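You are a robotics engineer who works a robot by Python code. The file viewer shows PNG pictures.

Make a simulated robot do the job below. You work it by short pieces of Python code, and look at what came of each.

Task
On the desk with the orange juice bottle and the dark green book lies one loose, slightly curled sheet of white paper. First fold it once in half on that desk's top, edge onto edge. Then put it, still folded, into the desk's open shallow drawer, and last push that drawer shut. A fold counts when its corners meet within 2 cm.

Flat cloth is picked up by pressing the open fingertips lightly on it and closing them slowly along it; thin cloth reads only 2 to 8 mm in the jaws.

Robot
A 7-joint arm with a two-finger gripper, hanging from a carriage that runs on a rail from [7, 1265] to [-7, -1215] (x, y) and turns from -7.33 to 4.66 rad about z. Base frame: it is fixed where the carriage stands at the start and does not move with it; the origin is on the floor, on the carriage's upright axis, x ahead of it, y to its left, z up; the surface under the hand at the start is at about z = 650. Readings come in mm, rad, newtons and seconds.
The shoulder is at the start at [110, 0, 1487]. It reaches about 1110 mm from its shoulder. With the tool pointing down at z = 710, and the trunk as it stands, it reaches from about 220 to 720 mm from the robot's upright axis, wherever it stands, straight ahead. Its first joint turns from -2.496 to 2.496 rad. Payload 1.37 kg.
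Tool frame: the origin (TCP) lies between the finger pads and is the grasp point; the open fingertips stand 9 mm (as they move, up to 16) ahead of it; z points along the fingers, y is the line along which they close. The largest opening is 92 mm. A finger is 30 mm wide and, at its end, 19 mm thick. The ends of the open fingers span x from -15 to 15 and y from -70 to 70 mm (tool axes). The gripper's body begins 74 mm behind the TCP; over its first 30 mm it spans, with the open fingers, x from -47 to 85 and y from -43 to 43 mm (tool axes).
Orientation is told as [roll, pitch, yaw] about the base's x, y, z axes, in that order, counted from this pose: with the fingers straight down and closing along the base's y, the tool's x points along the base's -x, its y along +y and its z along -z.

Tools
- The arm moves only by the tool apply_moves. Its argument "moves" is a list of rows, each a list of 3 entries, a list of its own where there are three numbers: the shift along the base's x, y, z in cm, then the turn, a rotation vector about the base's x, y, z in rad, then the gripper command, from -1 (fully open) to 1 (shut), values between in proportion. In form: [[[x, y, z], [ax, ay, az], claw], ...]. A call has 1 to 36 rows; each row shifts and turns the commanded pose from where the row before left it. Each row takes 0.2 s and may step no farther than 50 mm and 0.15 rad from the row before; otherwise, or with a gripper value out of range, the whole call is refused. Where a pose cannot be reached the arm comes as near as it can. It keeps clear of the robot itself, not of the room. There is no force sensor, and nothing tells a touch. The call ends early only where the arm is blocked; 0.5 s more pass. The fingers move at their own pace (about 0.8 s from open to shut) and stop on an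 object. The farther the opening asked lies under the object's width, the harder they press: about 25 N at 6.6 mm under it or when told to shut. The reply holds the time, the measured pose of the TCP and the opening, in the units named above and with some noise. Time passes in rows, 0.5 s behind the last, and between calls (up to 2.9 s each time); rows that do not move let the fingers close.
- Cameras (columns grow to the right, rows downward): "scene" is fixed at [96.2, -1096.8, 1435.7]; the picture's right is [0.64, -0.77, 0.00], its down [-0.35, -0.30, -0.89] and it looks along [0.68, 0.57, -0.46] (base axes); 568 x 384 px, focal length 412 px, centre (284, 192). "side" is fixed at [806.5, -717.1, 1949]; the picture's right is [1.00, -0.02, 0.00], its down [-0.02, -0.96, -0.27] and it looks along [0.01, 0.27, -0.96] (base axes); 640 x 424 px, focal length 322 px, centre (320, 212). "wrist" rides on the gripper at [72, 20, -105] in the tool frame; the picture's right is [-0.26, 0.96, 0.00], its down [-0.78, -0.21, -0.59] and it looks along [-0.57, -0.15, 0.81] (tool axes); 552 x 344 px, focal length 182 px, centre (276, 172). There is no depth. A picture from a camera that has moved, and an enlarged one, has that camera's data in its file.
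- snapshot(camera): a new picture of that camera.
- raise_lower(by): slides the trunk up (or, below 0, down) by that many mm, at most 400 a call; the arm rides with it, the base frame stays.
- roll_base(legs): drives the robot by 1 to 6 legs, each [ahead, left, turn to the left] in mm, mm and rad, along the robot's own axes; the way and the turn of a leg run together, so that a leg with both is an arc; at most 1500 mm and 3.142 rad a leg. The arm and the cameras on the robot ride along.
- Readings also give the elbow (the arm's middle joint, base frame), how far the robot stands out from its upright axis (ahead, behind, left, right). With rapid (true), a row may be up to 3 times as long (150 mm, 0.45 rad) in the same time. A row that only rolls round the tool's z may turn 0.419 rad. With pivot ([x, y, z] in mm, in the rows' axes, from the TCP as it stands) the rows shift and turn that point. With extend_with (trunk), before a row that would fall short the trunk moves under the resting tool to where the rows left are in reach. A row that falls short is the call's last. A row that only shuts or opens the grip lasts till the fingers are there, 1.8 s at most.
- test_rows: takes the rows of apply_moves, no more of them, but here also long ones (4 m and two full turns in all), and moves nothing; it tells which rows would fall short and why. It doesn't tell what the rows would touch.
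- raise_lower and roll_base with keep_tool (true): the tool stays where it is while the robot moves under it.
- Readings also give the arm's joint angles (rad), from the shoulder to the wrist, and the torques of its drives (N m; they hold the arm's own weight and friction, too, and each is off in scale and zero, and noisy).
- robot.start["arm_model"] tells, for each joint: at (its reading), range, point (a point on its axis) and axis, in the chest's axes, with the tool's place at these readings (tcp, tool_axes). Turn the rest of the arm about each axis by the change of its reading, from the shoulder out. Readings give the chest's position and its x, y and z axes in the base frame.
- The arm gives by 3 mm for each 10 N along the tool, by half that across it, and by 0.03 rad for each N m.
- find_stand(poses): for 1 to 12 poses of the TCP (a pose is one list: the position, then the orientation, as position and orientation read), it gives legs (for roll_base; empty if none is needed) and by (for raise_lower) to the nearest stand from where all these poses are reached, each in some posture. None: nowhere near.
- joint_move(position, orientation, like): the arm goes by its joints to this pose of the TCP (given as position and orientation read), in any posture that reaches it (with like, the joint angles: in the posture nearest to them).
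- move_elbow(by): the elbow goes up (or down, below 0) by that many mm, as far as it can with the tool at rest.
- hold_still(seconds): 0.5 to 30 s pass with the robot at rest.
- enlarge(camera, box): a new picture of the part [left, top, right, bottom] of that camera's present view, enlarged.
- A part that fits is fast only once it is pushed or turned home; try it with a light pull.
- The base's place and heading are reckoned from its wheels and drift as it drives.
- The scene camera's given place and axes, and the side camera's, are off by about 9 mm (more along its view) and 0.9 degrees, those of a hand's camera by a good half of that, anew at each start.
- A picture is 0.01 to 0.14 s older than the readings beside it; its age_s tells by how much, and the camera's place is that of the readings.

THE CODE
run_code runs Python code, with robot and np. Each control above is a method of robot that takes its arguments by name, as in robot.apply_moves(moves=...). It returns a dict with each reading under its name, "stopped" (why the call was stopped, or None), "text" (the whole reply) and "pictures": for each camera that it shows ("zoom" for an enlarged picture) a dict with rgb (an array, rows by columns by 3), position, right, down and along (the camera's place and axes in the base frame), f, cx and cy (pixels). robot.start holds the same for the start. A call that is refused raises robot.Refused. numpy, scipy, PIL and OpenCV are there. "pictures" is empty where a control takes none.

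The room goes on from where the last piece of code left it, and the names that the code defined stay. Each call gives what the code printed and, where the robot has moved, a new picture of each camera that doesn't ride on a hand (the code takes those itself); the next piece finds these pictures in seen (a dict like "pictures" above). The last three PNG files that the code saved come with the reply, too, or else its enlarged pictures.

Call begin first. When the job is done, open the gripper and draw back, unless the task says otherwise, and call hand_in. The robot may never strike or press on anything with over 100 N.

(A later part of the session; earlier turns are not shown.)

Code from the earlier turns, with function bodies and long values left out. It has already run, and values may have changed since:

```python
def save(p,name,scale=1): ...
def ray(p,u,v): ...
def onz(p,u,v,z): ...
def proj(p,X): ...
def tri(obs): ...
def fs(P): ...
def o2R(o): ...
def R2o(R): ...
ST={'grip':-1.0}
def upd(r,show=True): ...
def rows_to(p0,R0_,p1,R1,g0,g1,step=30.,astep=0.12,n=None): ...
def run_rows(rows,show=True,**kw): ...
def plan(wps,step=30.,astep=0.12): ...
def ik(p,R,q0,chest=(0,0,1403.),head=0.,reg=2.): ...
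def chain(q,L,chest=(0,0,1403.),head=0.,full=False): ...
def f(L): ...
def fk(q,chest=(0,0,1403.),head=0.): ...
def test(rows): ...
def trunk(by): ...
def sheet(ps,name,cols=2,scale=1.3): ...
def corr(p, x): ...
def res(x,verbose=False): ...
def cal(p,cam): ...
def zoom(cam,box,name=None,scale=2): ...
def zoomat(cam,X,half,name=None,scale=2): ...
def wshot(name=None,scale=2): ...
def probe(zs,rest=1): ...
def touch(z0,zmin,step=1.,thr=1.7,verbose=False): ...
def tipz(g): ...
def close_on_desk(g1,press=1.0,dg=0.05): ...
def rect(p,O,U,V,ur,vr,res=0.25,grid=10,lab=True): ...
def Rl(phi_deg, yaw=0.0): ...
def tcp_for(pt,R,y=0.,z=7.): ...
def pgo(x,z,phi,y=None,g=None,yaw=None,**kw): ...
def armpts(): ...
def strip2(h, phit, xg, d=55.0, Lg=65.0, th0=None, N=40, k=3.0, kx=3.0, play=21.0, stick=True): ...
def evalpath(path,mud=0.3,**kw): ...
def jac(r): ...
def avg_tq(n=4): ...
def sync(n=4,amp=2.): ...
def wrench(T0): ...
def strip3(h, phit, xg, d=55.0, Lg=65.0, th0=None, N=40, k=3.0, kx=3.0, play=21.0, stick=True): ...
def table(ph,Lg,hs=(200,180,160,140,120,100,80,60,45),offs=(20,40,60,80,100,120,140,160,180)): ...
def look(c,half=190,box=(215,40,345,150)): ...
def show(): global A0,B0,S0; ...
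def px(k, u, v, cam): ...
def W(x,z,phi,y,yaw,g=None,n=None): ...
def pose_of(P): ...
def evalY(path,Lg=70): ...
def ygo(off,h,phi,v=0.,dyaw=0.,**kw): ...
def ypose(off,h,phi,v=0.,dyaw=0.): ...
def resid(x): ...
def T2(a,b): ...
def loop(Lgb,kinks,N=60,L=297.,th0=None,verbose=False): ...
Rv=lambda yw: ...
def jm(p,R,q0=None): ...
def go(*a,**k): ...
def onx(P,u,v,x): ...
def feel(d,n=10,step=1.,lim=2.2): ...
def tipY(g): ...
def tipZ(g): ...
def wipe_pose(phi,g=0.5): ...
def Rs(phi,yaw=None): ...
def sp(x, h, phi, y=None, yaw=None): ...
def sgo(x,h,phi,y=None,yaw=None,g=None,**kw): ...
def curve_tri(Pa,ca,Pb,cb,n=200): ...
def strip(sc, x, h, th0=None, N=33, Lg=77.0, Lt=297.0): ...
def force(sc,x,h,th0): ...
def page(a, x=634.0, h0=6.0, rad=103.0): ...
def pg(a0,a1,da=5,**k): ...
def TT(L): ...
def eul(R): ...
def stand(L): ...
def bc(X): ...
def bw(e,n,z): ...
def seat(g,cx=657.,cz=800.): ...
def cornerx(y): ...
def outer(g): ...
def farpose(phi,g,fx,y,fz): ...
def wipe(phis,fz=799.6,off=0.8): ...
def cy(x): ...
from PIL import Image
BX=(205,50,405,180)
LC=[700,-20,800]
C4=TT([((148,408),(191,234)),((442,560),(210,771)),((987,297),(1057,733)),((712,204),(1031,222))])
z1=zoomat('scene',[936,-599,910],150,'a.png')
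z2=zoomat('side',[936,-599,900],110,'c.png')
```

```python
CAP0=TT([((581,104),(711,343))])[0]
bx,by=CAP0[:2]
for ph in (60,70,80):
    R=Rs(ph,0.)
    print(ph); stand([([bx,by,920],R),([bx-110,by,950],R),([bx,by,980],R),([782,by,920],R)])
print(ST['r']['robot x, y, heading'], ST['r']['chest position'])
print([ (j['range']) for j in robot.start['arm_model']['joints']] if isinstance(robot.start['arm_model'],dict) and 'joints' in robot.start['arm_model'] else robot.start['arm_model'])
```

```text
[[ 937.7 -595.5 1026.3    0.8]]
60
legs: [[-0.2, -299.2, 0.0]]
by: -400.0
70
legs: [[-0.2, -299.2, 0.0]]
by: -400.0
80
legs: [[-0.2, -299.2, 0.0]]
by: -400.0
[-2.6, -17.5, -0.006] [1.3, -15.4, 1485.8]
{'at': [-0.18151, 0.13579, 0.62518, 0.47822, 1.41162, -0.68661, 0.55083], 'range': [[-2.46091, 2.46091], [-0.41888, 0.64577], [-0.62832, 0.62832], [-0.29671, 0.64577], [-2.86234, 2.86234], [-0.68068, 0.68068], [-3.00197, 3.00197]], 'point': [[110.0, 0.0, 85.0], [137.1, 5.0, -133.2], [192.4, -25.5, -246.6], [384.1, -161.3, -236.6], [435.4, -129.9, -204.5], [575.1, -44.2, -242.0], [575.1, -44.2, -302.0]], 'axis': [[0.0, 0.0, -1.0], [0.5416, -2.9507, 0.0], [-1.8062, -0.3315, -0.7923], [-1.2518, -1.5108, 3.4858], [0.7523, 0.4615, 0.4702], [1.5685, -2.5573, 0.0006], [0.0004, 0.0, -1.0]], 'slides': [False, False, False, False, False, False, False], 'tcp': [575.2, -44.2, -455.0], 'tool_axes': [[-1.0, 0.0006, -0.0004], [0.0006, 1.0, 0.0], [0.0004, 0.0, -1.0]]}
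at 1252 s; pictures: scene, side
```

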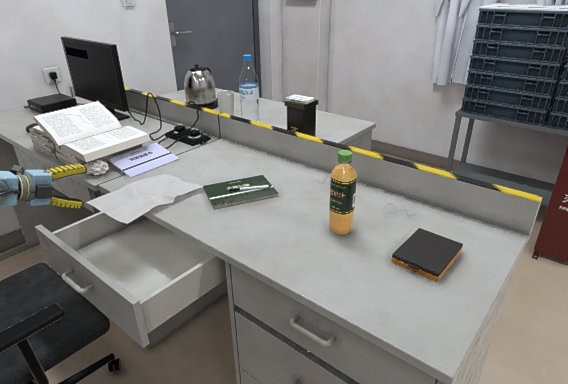

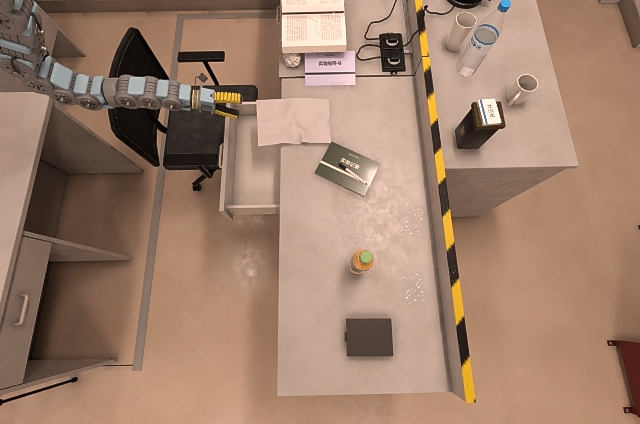

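```python
print(TT([((575,318),(600,505))]))
for ph in (60,70,80):
  for ch in (1480,1420,1360,1300,1240):
    out=[]
    for p in ([938,0,925],[820,0,960],[938,0,1000],[782,0,925],[670,0,950]):
        q,e=ik(np.array(p,float),Rs(ph,0.),np.array([0,0.1,0,0.3,0,0,0.]),[0,0,ch],0.)
        out.append((round(e,1),q[[1,3,5]].round(2).tolist()))
    print(ph,ch,out)
```

```text
[[ 915.4 -619.2  952.7   12. ]]
[[ 915.4 -619.2  952.7]]
60 1480 [(np.float64(0.0), [0.3, 0.08, -0.06]), (np.float64(0.0), [0.12, 0.36, -0.25]), (np.float64(0.0), [0.26, 0.21, -0.19]), (np.float64(0.0), [0.08, 0.37, -0.22]), (np.float64(0.0), [-0.03, 0.5, -0.29])]
60 1420 [(np.float64(0.0), [0.26, 0.19, -0.16]), (np.float64(0.0), [0.12, 0.41, -0.32]), (np.float64(0.0), [0.26, 0.26, -0.26]), (np.float64(0.0), [0.08, 0.43, -0.3]), (np.float64(0.0), [-0.03, 0.56, -0.36])]
60 1360 [(np.float64(0.0), [0.26, 0.25, -0.24]), (np.float64(0.0), [0.13, 0.45, -0.38]), (np.float64(0.0), [0.26, 0.31, -0.32]), (np.float64(0.0), [0.08, 0.47, -0.37]), (np.float64(0.0), [-0.02, 0.6, -0.44])]
60 1300 [(np.float64(0.0), [0.26, 0.3, -0.31]), (np.float64(0.0), [0.15, 0.48, -0.45]), (np.float64(0.0), [0.28, 0.33, -0.38]), (np.float64(0.0), [0.1, 0.51, -0.43]), (np.float64(0.0), [0.01, 0.64, -0.52])]
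60 1240 [(np.float64(0.0), [0.27, 0.33, -0.36]), (np.float64(0.0), [0.18, 0.51, -0.5]), (np.float64(0.0), [0.3, 0.35, -0.43]), (np.float64(0.0), [0.13, 0.54, -0.5]), (np.float64(22.0), [0.08, 0.65, -0.51])]
70 1480 [(np.float64(0.0), [0.31, 0.02, 0.07]), (np.float64(0.0), [0.1, 0.34, -0.14]), (np.float64(0.0), [0.24, 0.19, -0.09]), (np.float64(0.0), [0.07, 0.34, -0.12]), (np.float64(0.0), [-0.05, 0.47, -0.18])]
70 1420 [(np.float64(0.0), [0.25, 0.17, -0.07]), (np.float64(0.0), [0.1, 0.39, -0.22]), (np.float64(0.0), [0.23, 0.26, -0.17]), (np.float64(0.0), [0.06, 0.4, -0.19]), (np.float64(0.0), [-0.05, 0.53, -0.25])]
70 1360 [(np.float64(0.0), [0.23, 0.24, -0.15]), (np.float64(0.0), [0.1, 0.44, -0.28]), (np.float64(0.0), [0.24, 0.31, -0.23]), (np.float64(0.0), [0.06, 0.46, -0.26]), (np.float64(0.0), [-0.04, 0.58, -0.33])]
70 1300 [(np.float64(0.0), [0.23, 0.29, -0.22]), (np.float64(0.0), [0.12, 0.48, -0.35]), (np.float64(0.0), [0.25, 0.34, -0.29]), (np.float64(0.0), [0.07, 0.5, -0.33]), (np.float64(0.0), [-0.02, 0.62, -0.4])]
70 1240 [(np.float64(0.0), [0.24, 0.33, -0.28]), (np.float64(0.0), [0.14, 0.51, -0.41]), (np.float64(0.0), [0.27, 0.36, -0.35]), (np.float64(0.0), [0.09, 0.53, -0.4]), (np.float64(13.3), [0.01, 0.65, -0.46])]
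80 1480 [(np.float64(12.2), [0.33, -0.05, 0.19]), (np.float64(0.0), [0.1, 0.3, -0.03]), (np.float64(0.0), [0.25, 0.15, 0.02]), (np.float64(0.0), [0.07, 0.3, -0.0]), (np.float64(0.0), [-0.05, 0.43, -0.06])]
80 1420 [(np.float64(0.0), [0.26, 0.12, 0.05]), (np.float64(0.0), [0.09, 0.36, -0.11]), (np.float64(0.0), [0.22, 0.23, -0.06]), (np.float64(0.0), [0.05, 0.37, -0.08]), (np.float64(0.0), [-0.06, 0.49, -0.14])]
80 1360 [(np.float64(0.0), [0.23, 0.21, -0.04]), (np.float64(0.0), [0.09, 0.41, -0.18]), (np.float64(0.0), [0.22, 0.29, -0.14]), (np.float64(0.0), [0.05, 0.43, -0.15]), (np.float64(0.0), [-0.06, 0.55, -0.21])]
80 1300 [(np.float64(0.0), [0.22, 0.27, -0.12]), (np.float64(0.0), [0.1, 0.46, -0.24]), (np.float64(0.0), [0.23, 0.33, -0.2]), (np.float64(0.0), [0.05, 0.48, -0.22]), (np.float64(0.0), [-0.05, 0.6, -0.28])]
80 1240 [(np.float64(0.0), [0.22, 0.32, -0.18]), (np.float64(0.0), [0.12, 0.49, -0.31]), (np.float64(0.0), [0.24, 0.36, -0.26]), (np.float64(0.0), [0.07, 0.52, -0.29]), (np.float64(0.0), [-0.02, 0.64, -0.36])]
at 1252 s; pictures: none, as the robot has not moved
```

```python
go([640,-18,1020],Rl(70,0.),g=-1)
go([700,-18,1020],Rs(70,-0.006),g=-1)
def roll(dy,keep=False):
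    r=robot.roll_base(legs=[[0,float(dy),0]],**({'keep_tool':True} if keep else {})); upd(r); ST['cp']=ST['p'].copy(); ST['cR']=ST['R'].copy(); print(r['robot x, y, heading'],r['chest position'],r['stopped']); return r
roll(-578)
trunk(-80)
sync()
go([790,by,960],Rs(70,0.),g=-1)
w=wshot('w.png'); z1=zoomat('scene',[880,-599,910],200,'a.png'); z2=zoomat('side',[880,-599,930],130,'c.png')
```

```text
t 1253.3 p [641.1, -20.6, 1018.7] o [1.222, 0.0, -1.573] w 91.7 q [0.009, -0.079, 0.002, 0.559, 0.017, -0.26, 1.555] elb [188.2, -19.6, 1035.7] stopped None
t 1256.5 p [699.3, -18.5, 1020.9] o [-0.001, -1.224, -0.003] w 91.7 q [-0.386, -0.058, 0.531, 0.489, -0.01, -0.264, 1.171] elb [276.8, -148.7, 1116.8] stopped None
t 1259.8 p [695.4, -595.9, 1021.8] o [0.007, -1.223, -0.015] w 91.7 q [-0.387, -0.058, 0.529, 0.487, -0.01, -0.264, 1.171] elb [270.9, -724.9, 1115.7] stopped None
[-5.4, -586.2, -0.013] [-3.9, -587.5, 1486.0] None
t 1261.7 p [695.4, -595.8, 1020.4] o [0.005, -1.221, -0.015] w 91.7 q [-0.19, -0.021, 0.632, 0.56, 0.271, -0.318, 1.115] elb [285.7, -741.1, 1092.7] stopped None
[-2.8, -587.5, 1406.0] [-323.0, 258.0]
sync [ 1.475 -0.05   0.075] [0.286 0.826 0.37 ] [-0.001 -0.001 -0.002]
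t 1265.8 p [788.5, -596.4, 960.0] o [0.009, -1.223, -0.009] w 91.7 q [-0.435, 0.04, 0.436, 0.405, 0.143, -0.225, 0.785] elb [343.9, -686.1, 1028.8] stopped None
at 1266 s; pictures: scene, side, w.png, a.png, c.png
```

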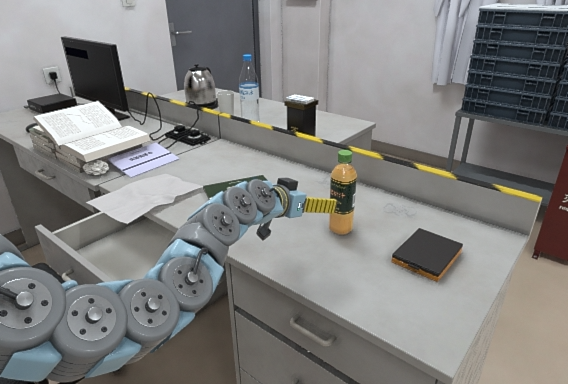

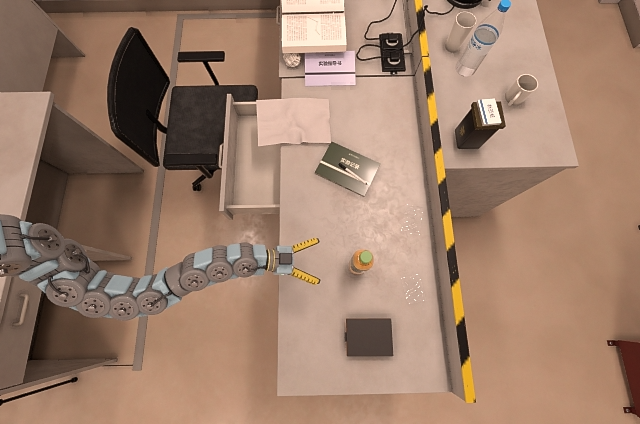

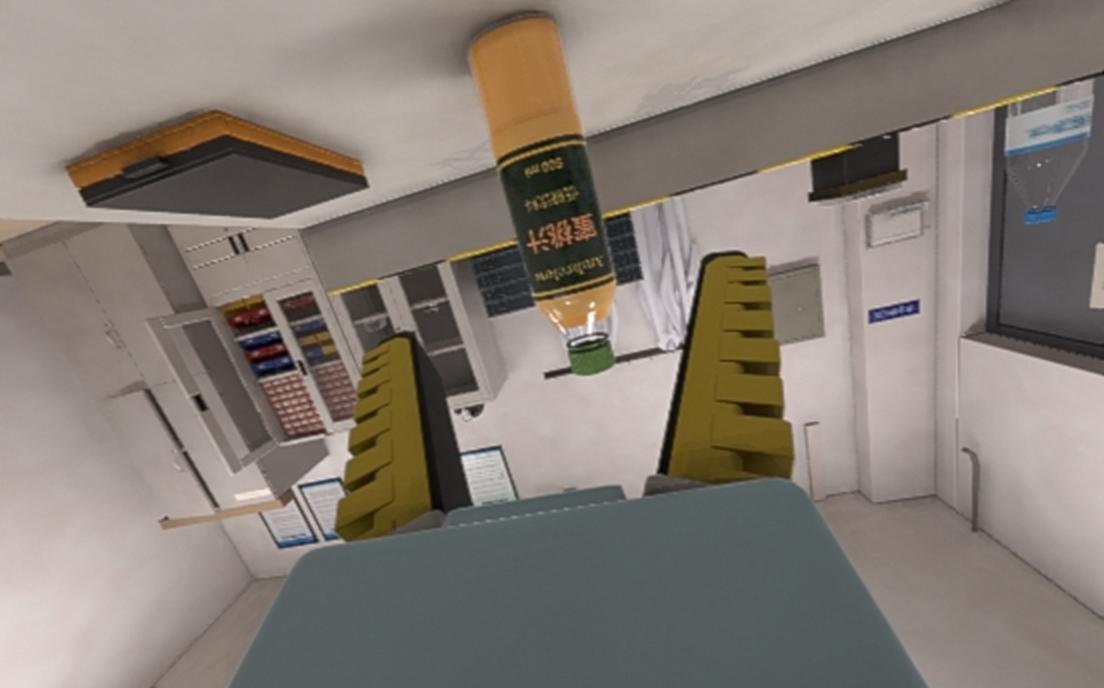

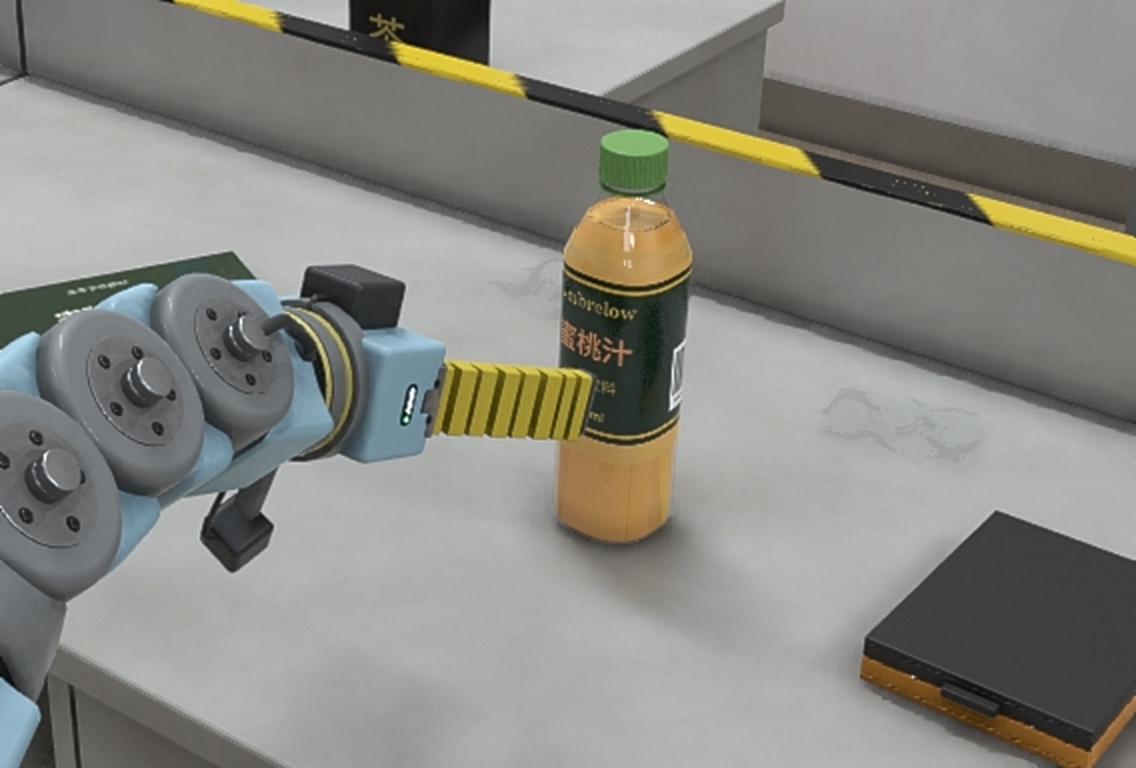

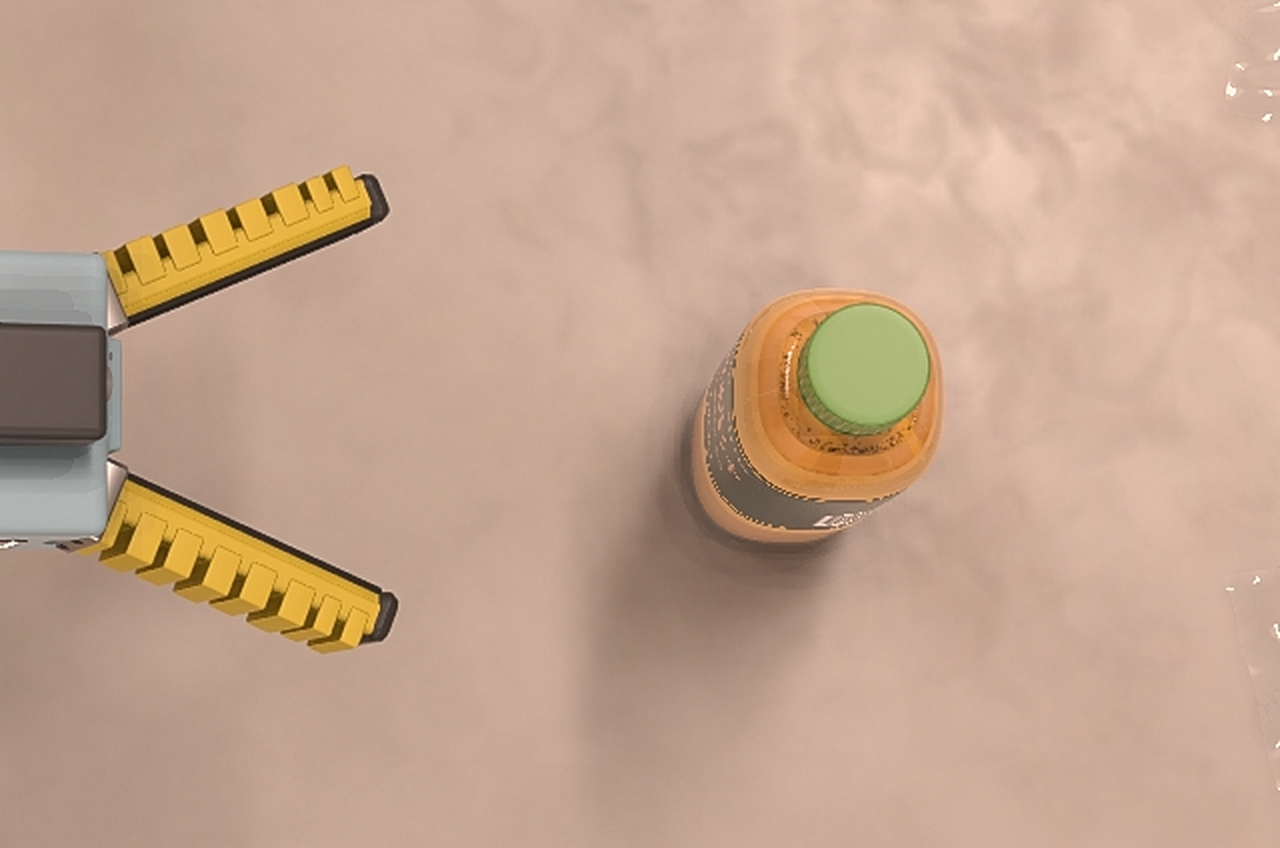

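```python
tp=ST['p']+ST['R']@np.array([0,0,10.])
print(tp, proj(z2,tp)*2, onz(z2,390/2,403/2,tp[2]))
print(TT([((588,405),(394,620))]), ST['p']+ST['R']@np.array([0,-60,10.]))
print(TT([((634,142),(869,363))]))
print(tri([(w,591/2,366/2),(z2,869/2,363/2)]))
for z in (865,925,955): print(z,proj(z1,[bx-30,by,z])*2)
```

```text
[ 797.901 -596.395  956.592] [371.4   411.526] [ 803.527 -593.996  956.592]
[[ 803.4 -657.9  953.     1.2]]
[[ 803.4 -657.9  953. ]] [ 797.869 -656.394  956.408]
[[ 937.7 -595.2 1026.     0.6]]
[[ 937.7 -595.2 1026. ]]
(array([ 937.6, -596.3, 1024.9]), array([1.5, 1.5]))
865 [587.207 434.84 ]
925 [592.565 337.024]
955 [595.351 286.153]
at 1266 s; pictures: none, as the robot has not moved
```

```python
RB=Rs(70,0.)
go([850,-597,928],RB,g=-1)
go([940,-597,925],RB,g=-1,step=15)
w=wshot('w.png'); z1=zoomat('scene',[900,-599,910],160,'a.png'); z2=zoomat('side',[900,-599,930],110,'c.png')
print(ST['r']['joint torques'])
```

```text
t 1266.8 p [847.7, -596.7, 928.7] o [0.011, -1.223, -0.009] w 91.7 q [-0.578, 0.099, 0.412, 0.286, 0.173, -0.141, 0.651] elb [388.7, -650.2, 1026.6] stopped None
t 1268.6 p [940.2, -597.7, 925.7] o [0.006, -1.223, -0.007] w 91.7 q [-0.351, 0.258, 0.218, 0.143, 0.461, -0.061, -0.154] elb [479.3, -590.8, 1054.2] stopped None
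[-0.4, 22.89, 3.96, 5.85, 0.09, 1.26, -0.04]
at 1269 s; pictures: scene, side, w.png, a.png, c.png
```

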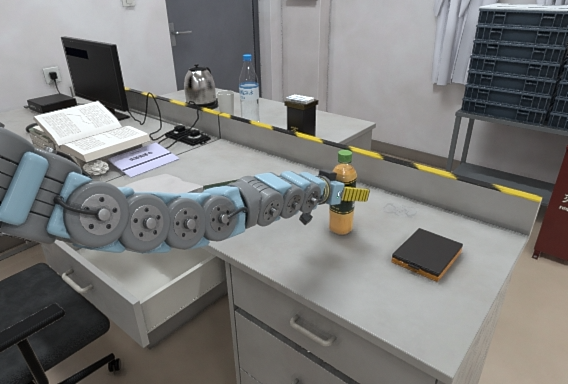

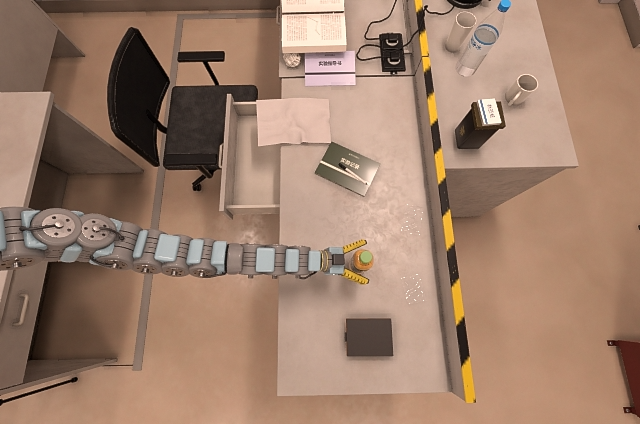

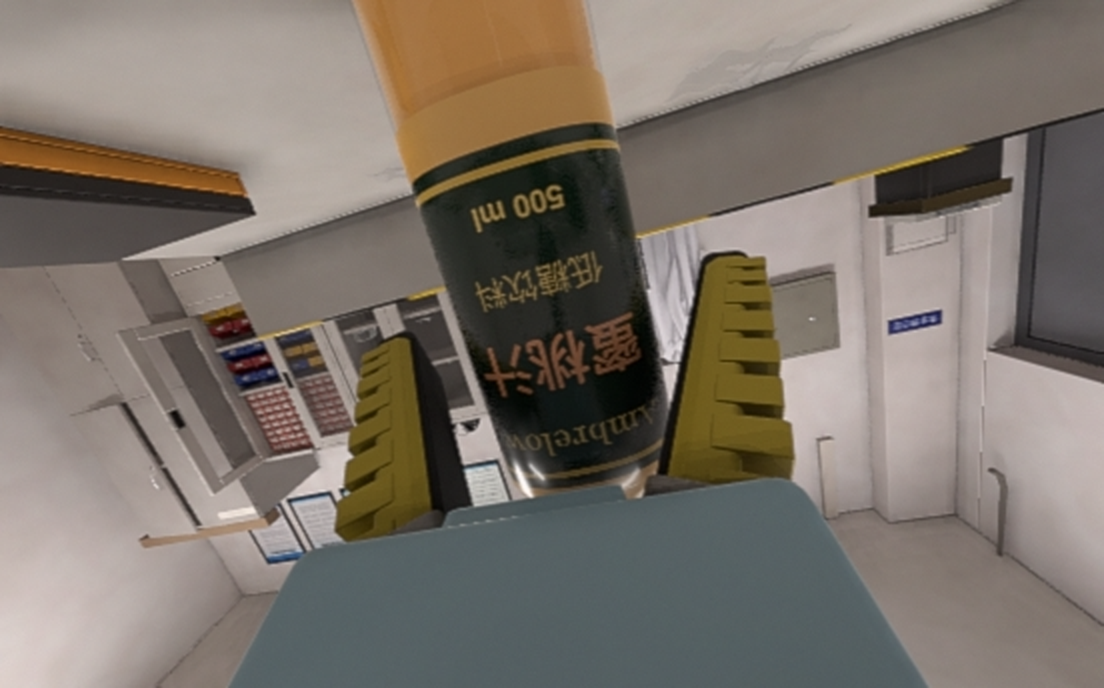

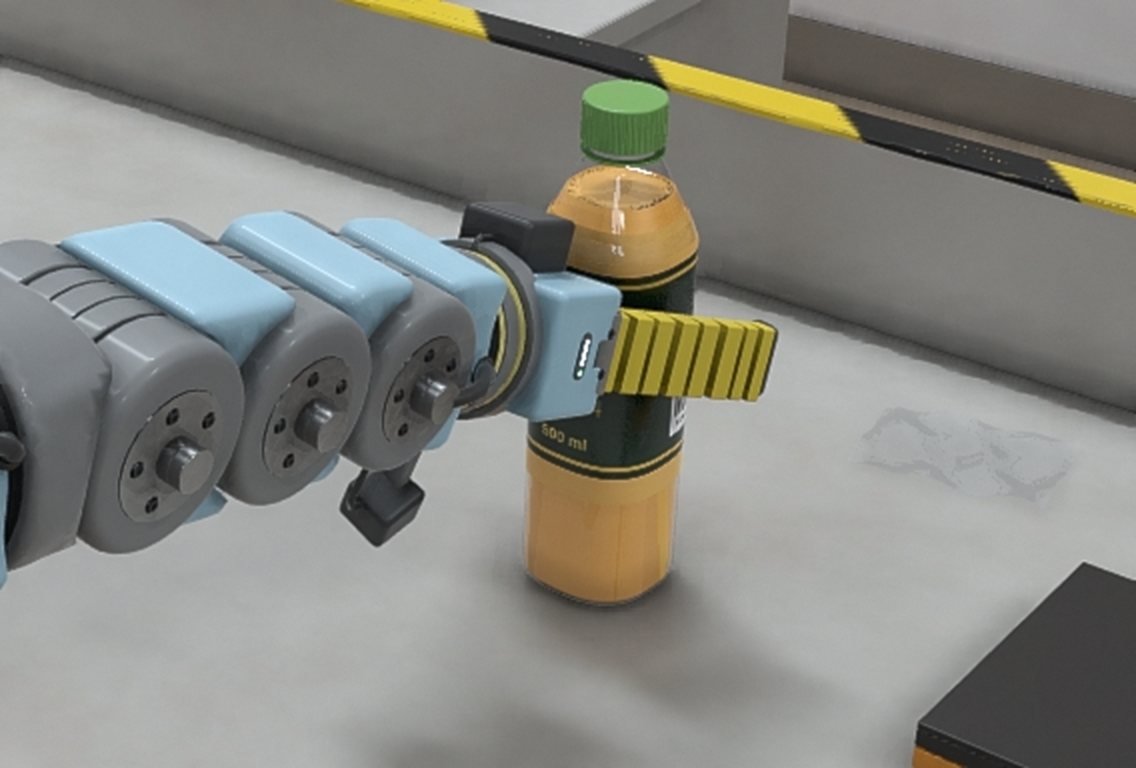

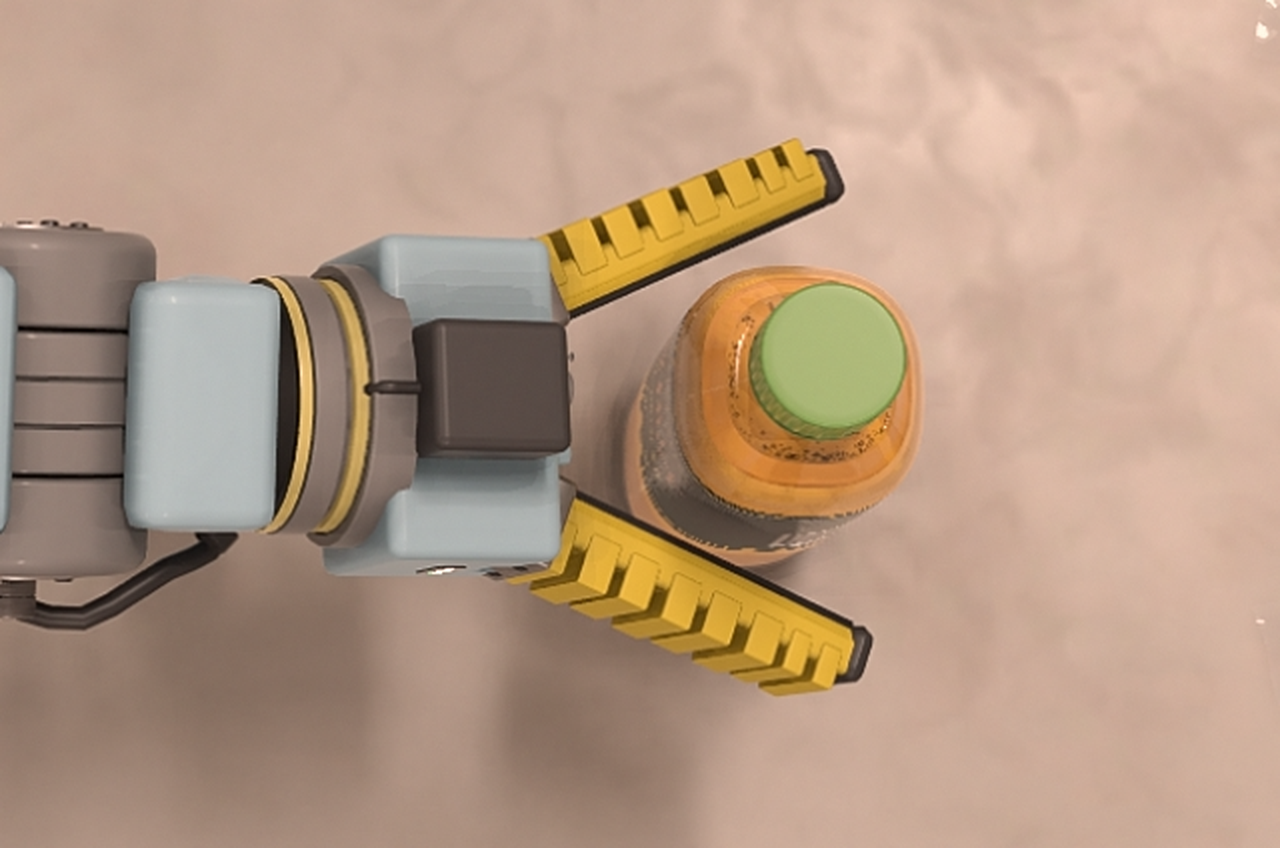

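```python
for g in (-0.55,-0.42,-0.3,-0.18,-0.05):
    go(g=g,n=3)
w=wshot('w.png'); z1=zoomat('scene',[900,-599,910],160,'a.png'); z2=zoomat('side',[900,-599,930],110,'c.png')
print(ST['r']['joint torques'])
```

```text
t 1269.5 p [941.9, -598.4, 926.9] o [0.006, -1.223, -0.006] w 71.2 q [-0.351, 0.258, 0.218, 0.143, 0.459, -0.061, -0.154] elb [479.3, -590.8, 1054.2] stopped None
t 1270.5 p [942.1, -598.1, 927.0] o [0.006, -1.223, -0.007] w 66.0 q [-0.351, 0.258, 0.218, 0.143, 0.459, -0.061, -0.154] elb [485.6, -592.5, 1054.1] stopped None
t 1272.0 p [940.1, -597.3, 927.0] o [0.01, -1.22, -0.011] w 61.0 q [-0.358, 0.258, 0.222, 0.145, 0.459, -0.065, -0.147] elb [482.0, -592.2, 1057.2] stopped None
t 1273.0 p [940.5, -597.0, 926.8] o [-0.004, -1.221, 0.0] w 61.6 q [-0.36, 0.258, 0.223, 0.143, 0.456, -0.063, -0.147] elb [484.3, -590.5, 1054.7] stopped None
t 1273.8 p [940.5, -597.1, 926.8] o [-0.004, -1.221, 0.0] w 61.6 q [-0.36, 0.258, 0.222, 0.143, 0.456, -0.063, -0.148] elb [481.2, -588.2, 1056.9] stopped None
[0.92, 20.22, 6.26, 5.03, -0.07, 1.15, -0.04]
at 1274 s; pictures: scene, side, w.png, a.png, c.png
```

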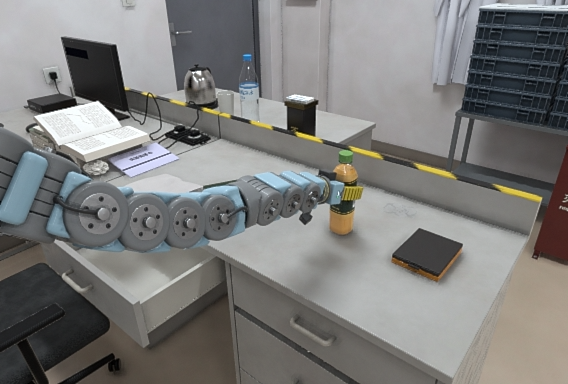

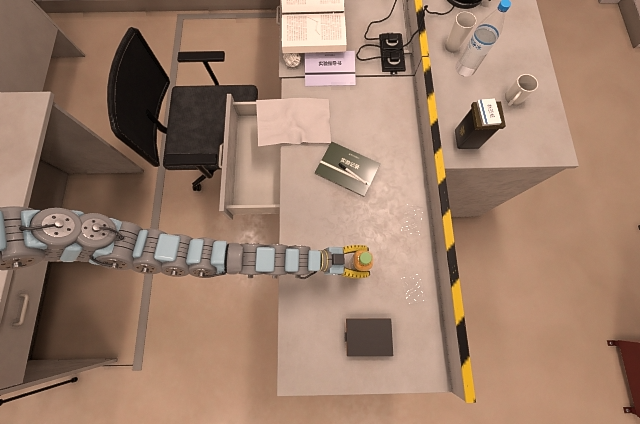

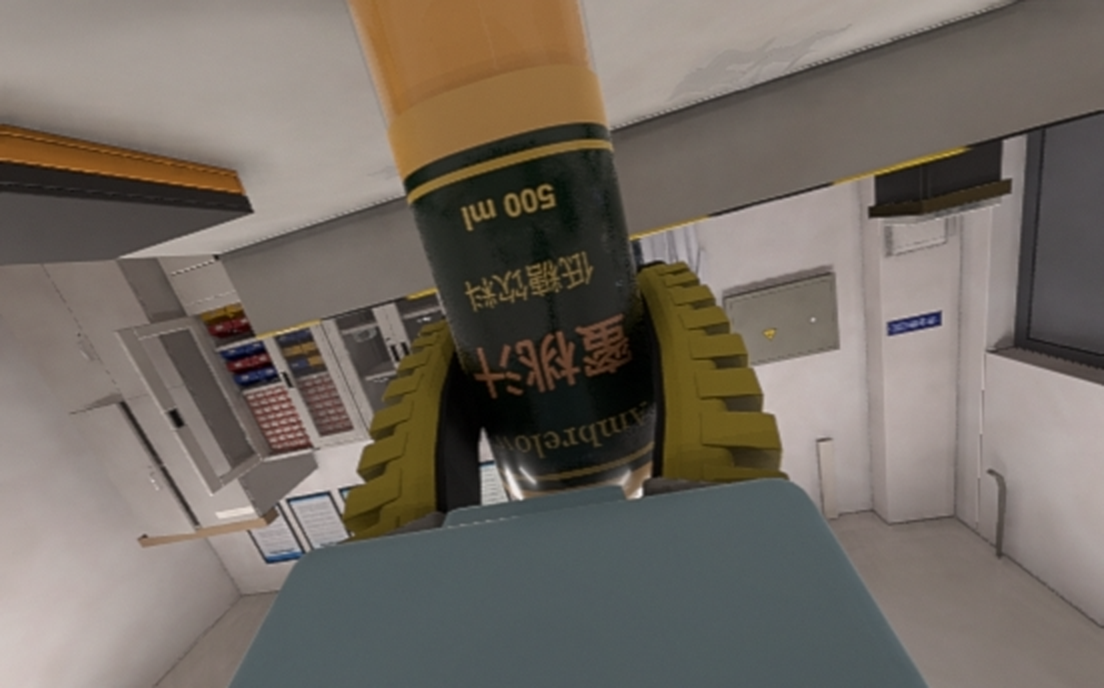

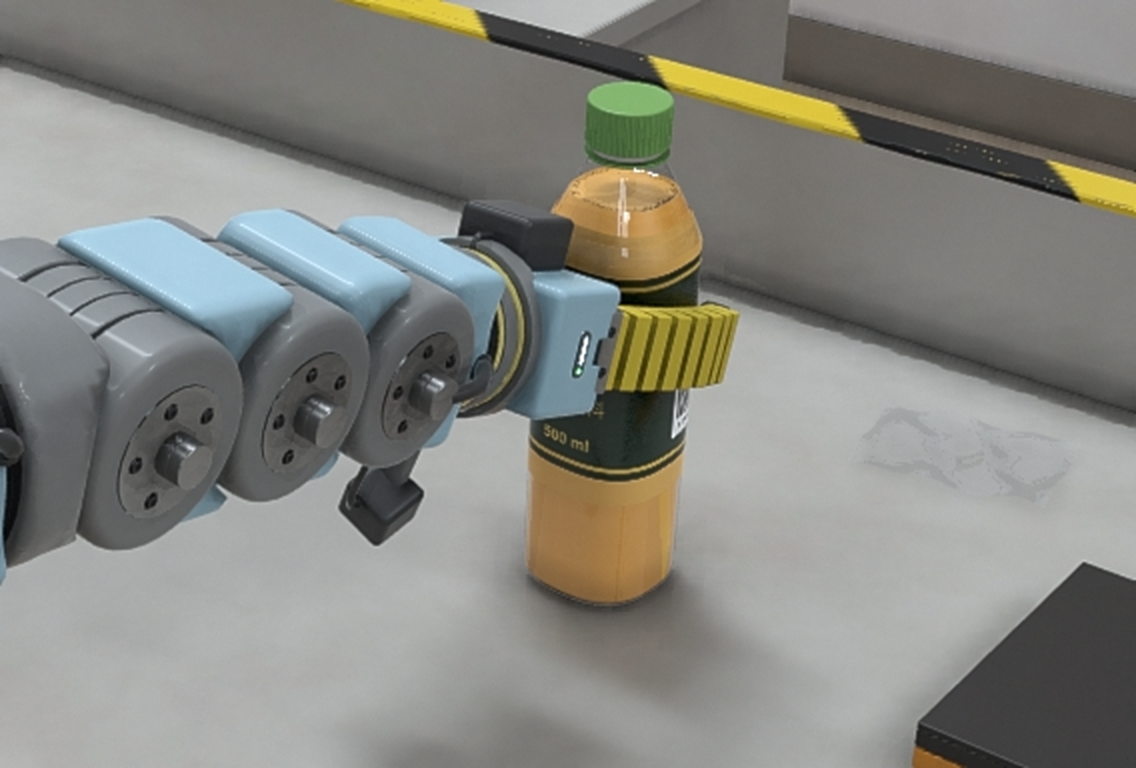

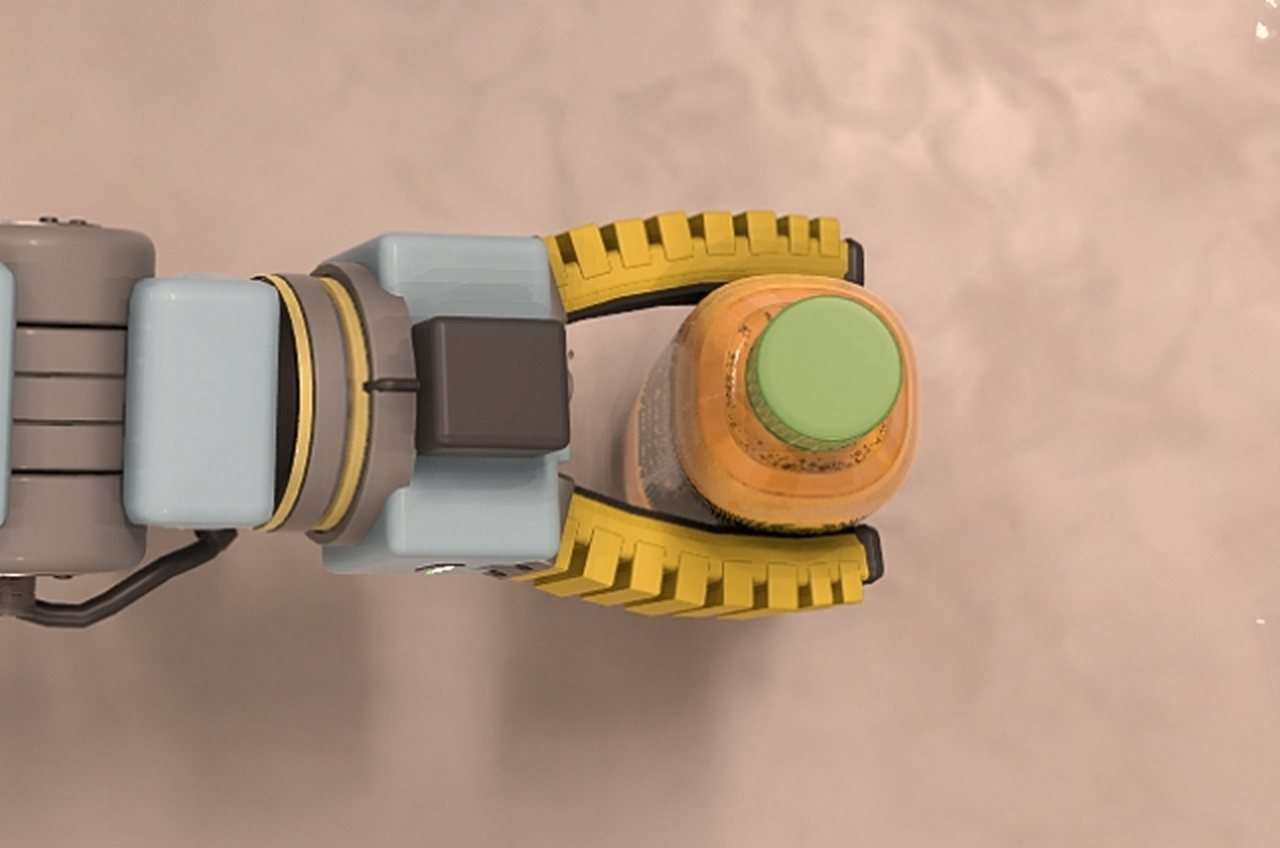

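```python
BG=dict(cp=ST['cp'].copy(),p=ST['p'].copy(),R=ST['R'].copy())
go(ST['cp']+[0,0,15],step=8)
z1=zoomat('scene',[900,-599,930],160,'a.png'); z2=zoomat('side',[900,-599,930],110,'c.png')
print(ST['r']['joint torques'])
```

```text
t 1275.7 p [942.5, -598.3, 941.4] o [-0.005, -1.22, 0.004] w 61.6 q [-0.403, 0.255, 0.257, 0.154, 0.452, -0.079, -0.094] elb [479.9, -589.8, 1059.8] stopped None
[-0.17, 33.14, 6.53, 14.53, 0.08, 5.22, -0.09]
at 1276 s; pictures: scene, side, a.png, c.png
```

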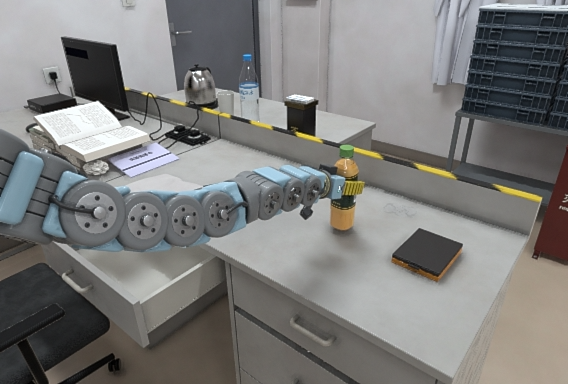

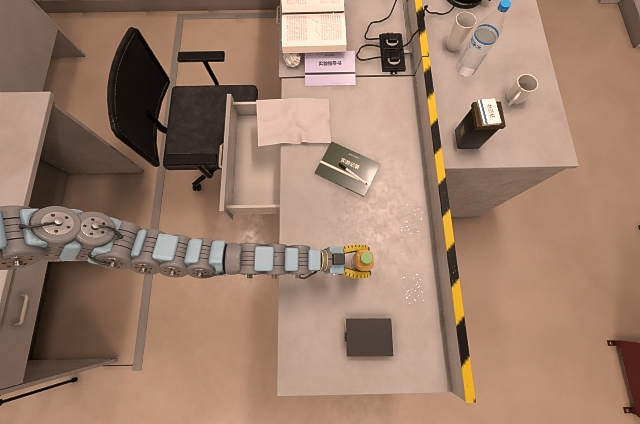

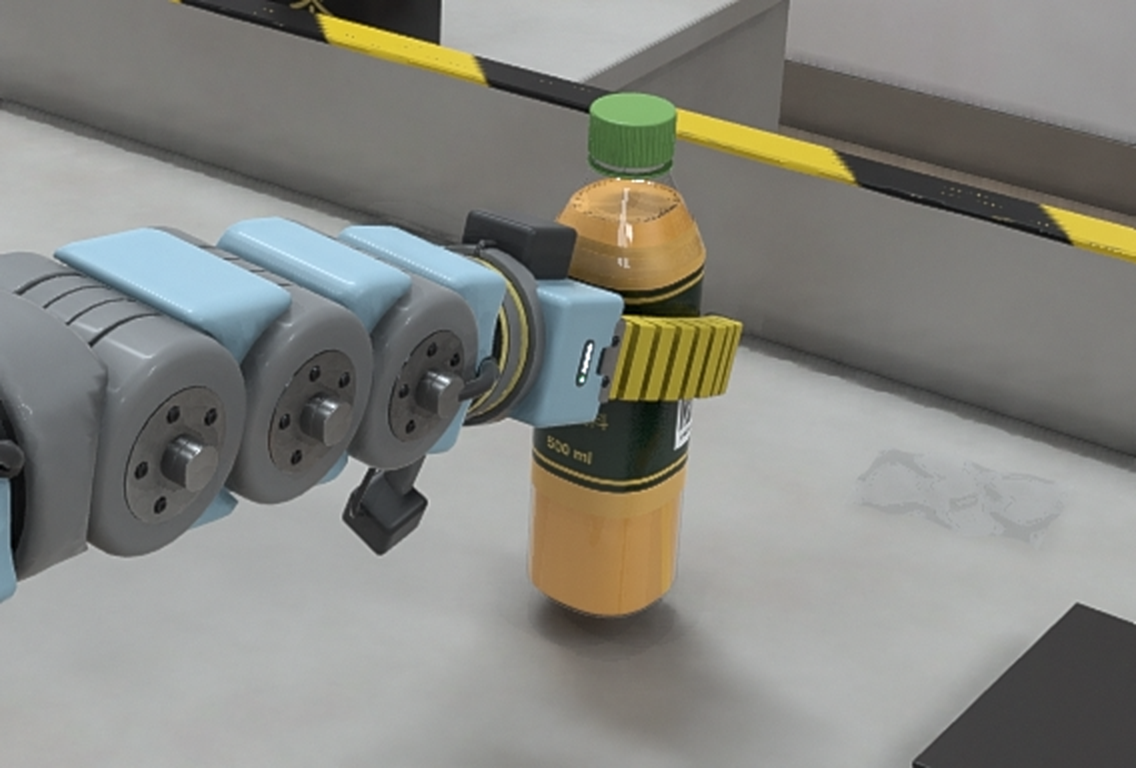

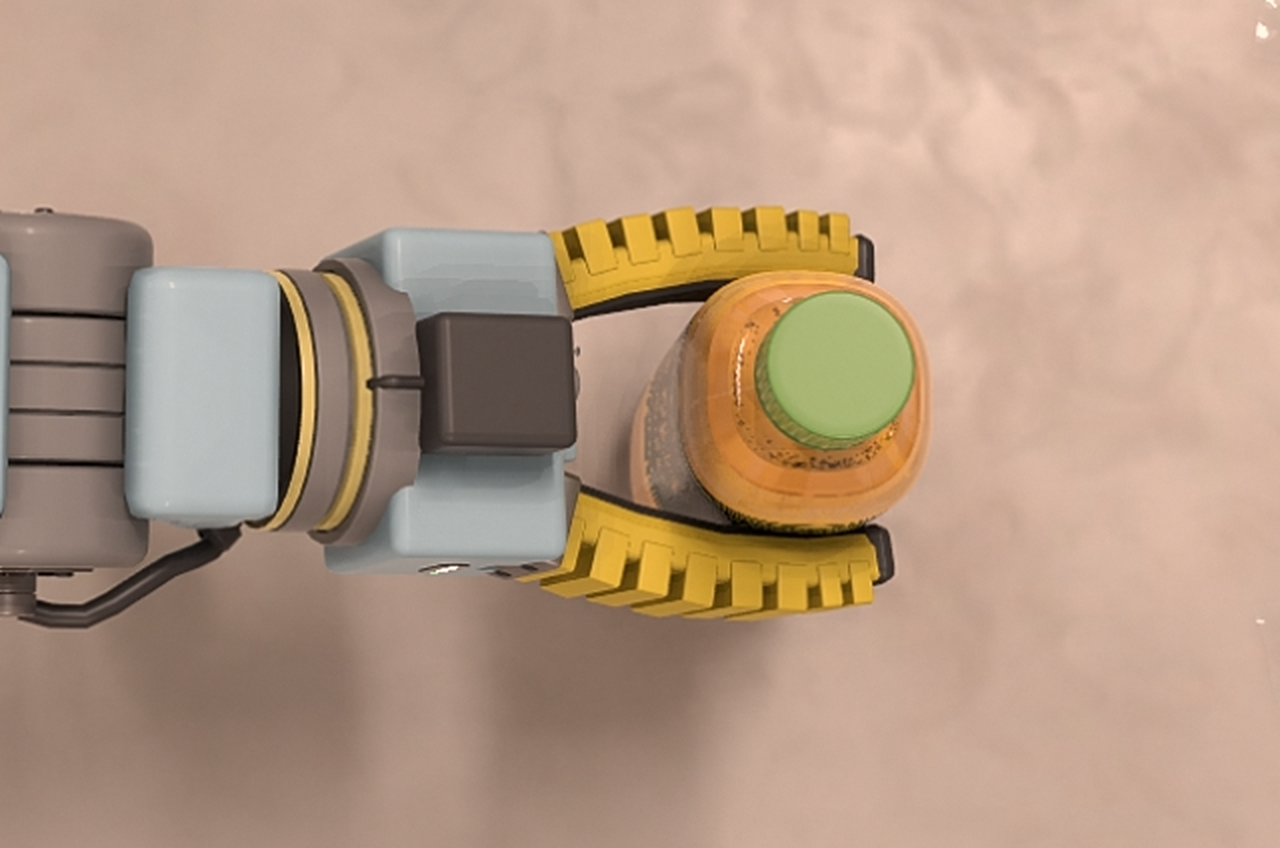

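```python
go([935,-597,992],RB,step=15)
go([790,-597,992],RB,step=20)
roll(575)
sync()
z1=zoomat('scene',[760,-20,900],210,'a.png'); z2=zoom('side',(240,70,370,156),'c.png')
```

```text
t 1277.0 p [935.6, -597.5, 991.5] o [-0.003, -1.218, 0.002] w 61.6 q [-0.51, 0.23, 0.349, 0.202, 0.426, -0.136, 0.096] elb [472.9, -603.4, 1078.7] stopped None
t 1279.1 p [792.9, -597.0, 993.6] o [-0.005, -1.22, 0.004] w 61.6 q [-0.391, 0.049, 0.452, 0.428, 0.223, -0.253, 0.733] elb [352.1, -688.6, 1045.4] stopped None
t 1282.4 p [793.7, -35.7, 992.7] o [-0.005, -1.22, -0.008] w 61.6 q [-0.389, 0.049, 0.454, 0.429, 0.223, -0.253, 0.733] elb [350.1, -123.0, 1040.4] stopped None
[0.6, -15.9, -0.022] [-0.7, -17.9, 1405.6] None
sync [0.675 0.375 0.275] [0.65  0.567 0.383] [ 0.    -0.002 -0.   ]
at 1285 s; pictures: scene, side, a.png, c.png
```

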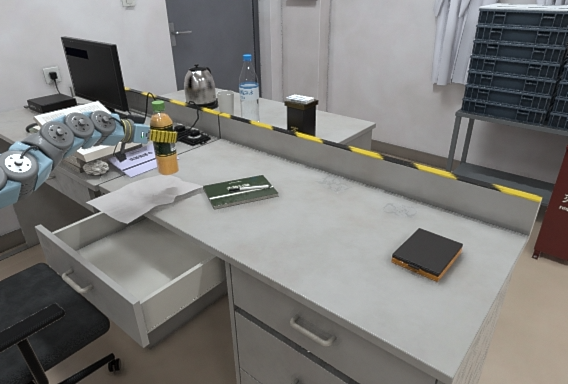

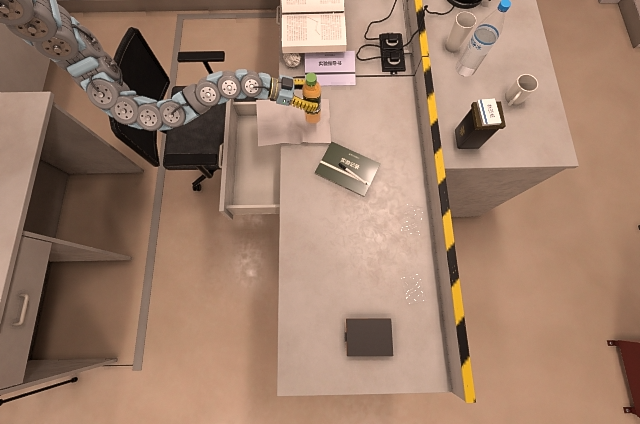

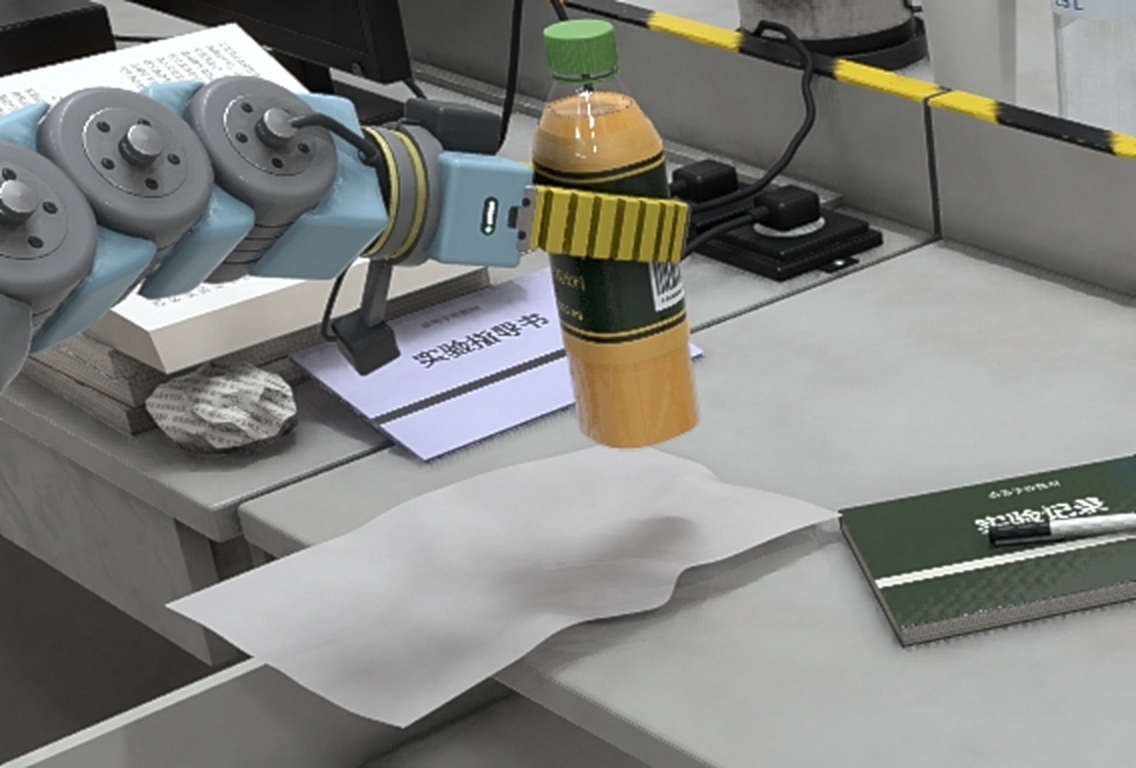

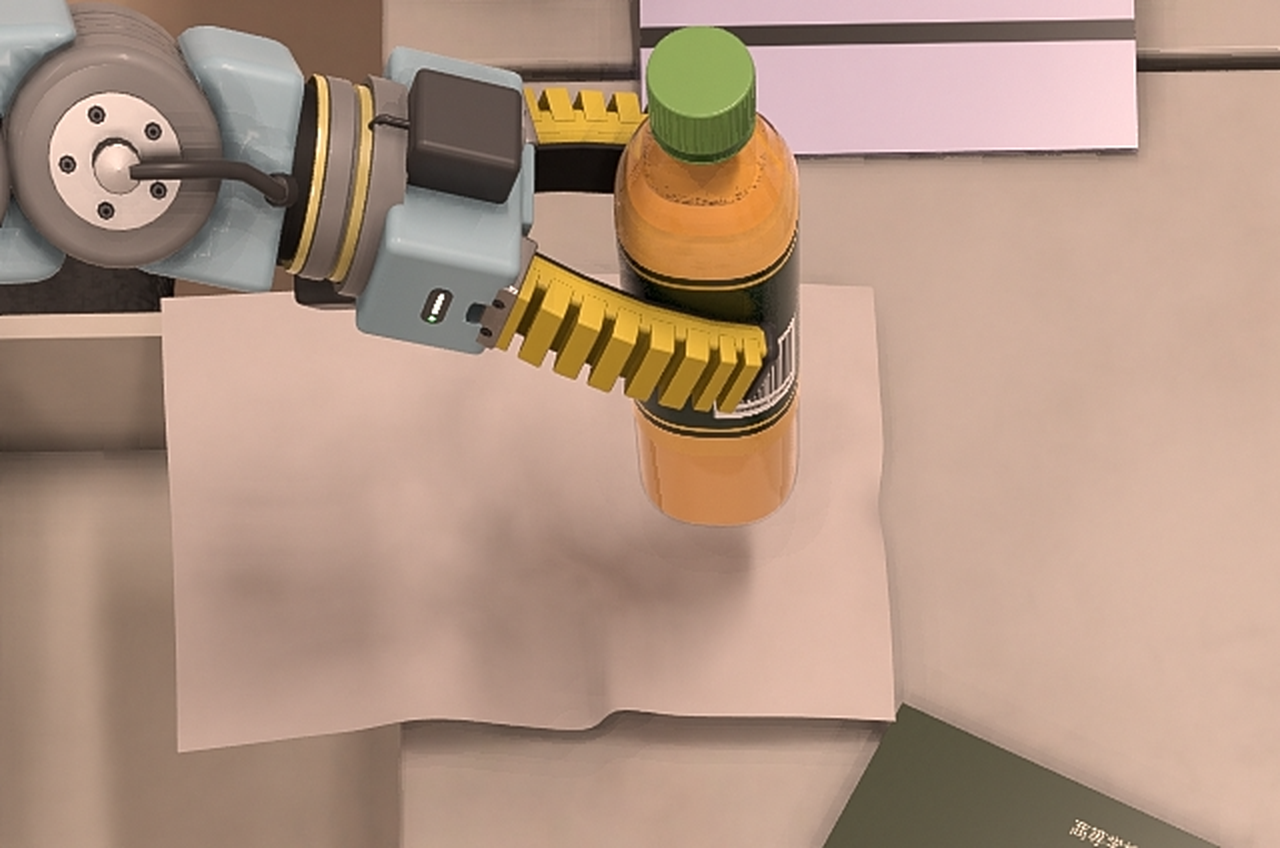

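```python
cap=TT([((579,32),(702,72))])[0]; print(cap-ST['p'])
d=np.array([781,-17.])-cap[:2]
P1=np.r_[ST['cp'][:2]+d,940]
go(P1+[0,0,30],RB,step=15); go(P1,RB,step=10)
z1=zoomat('scene',[760,-20,890],180,'a.png'); z2=zoom('side',(240,70,370,156),'c.png'); w=wshot('w.png')
print(ST['r']['joint torques'])
```

```text
[[ 791.3  -35.5 1091.1    0.2]]
[-3.5  0.8 98.6]
t 1285.6 p [783.5, -16.9, 969.8] o [-0.005, -1.222, 0.003] w 61.6 q [-0.408, 0.038, 0.41, 0.429, 0.115, -0.248, 0.756] elb [343.8, -110.2, 1024.3] stopped None
t 1287.1 p [784.1, -16.3, 938.7] o [-0.008, -1.222, 0.004] w 61.6 q [-0.429, 0.038, 0.375, 0.405, 0.042, -0.22, 0.757] elb [337.4, -98.4, 1006.1] stopped None
[-0.01, 24.63, 8.47, 12.94, -1.43, 3.81, -0.11]
at 1287 s; pictures: scene, side, a.png, c.png, w.png
```

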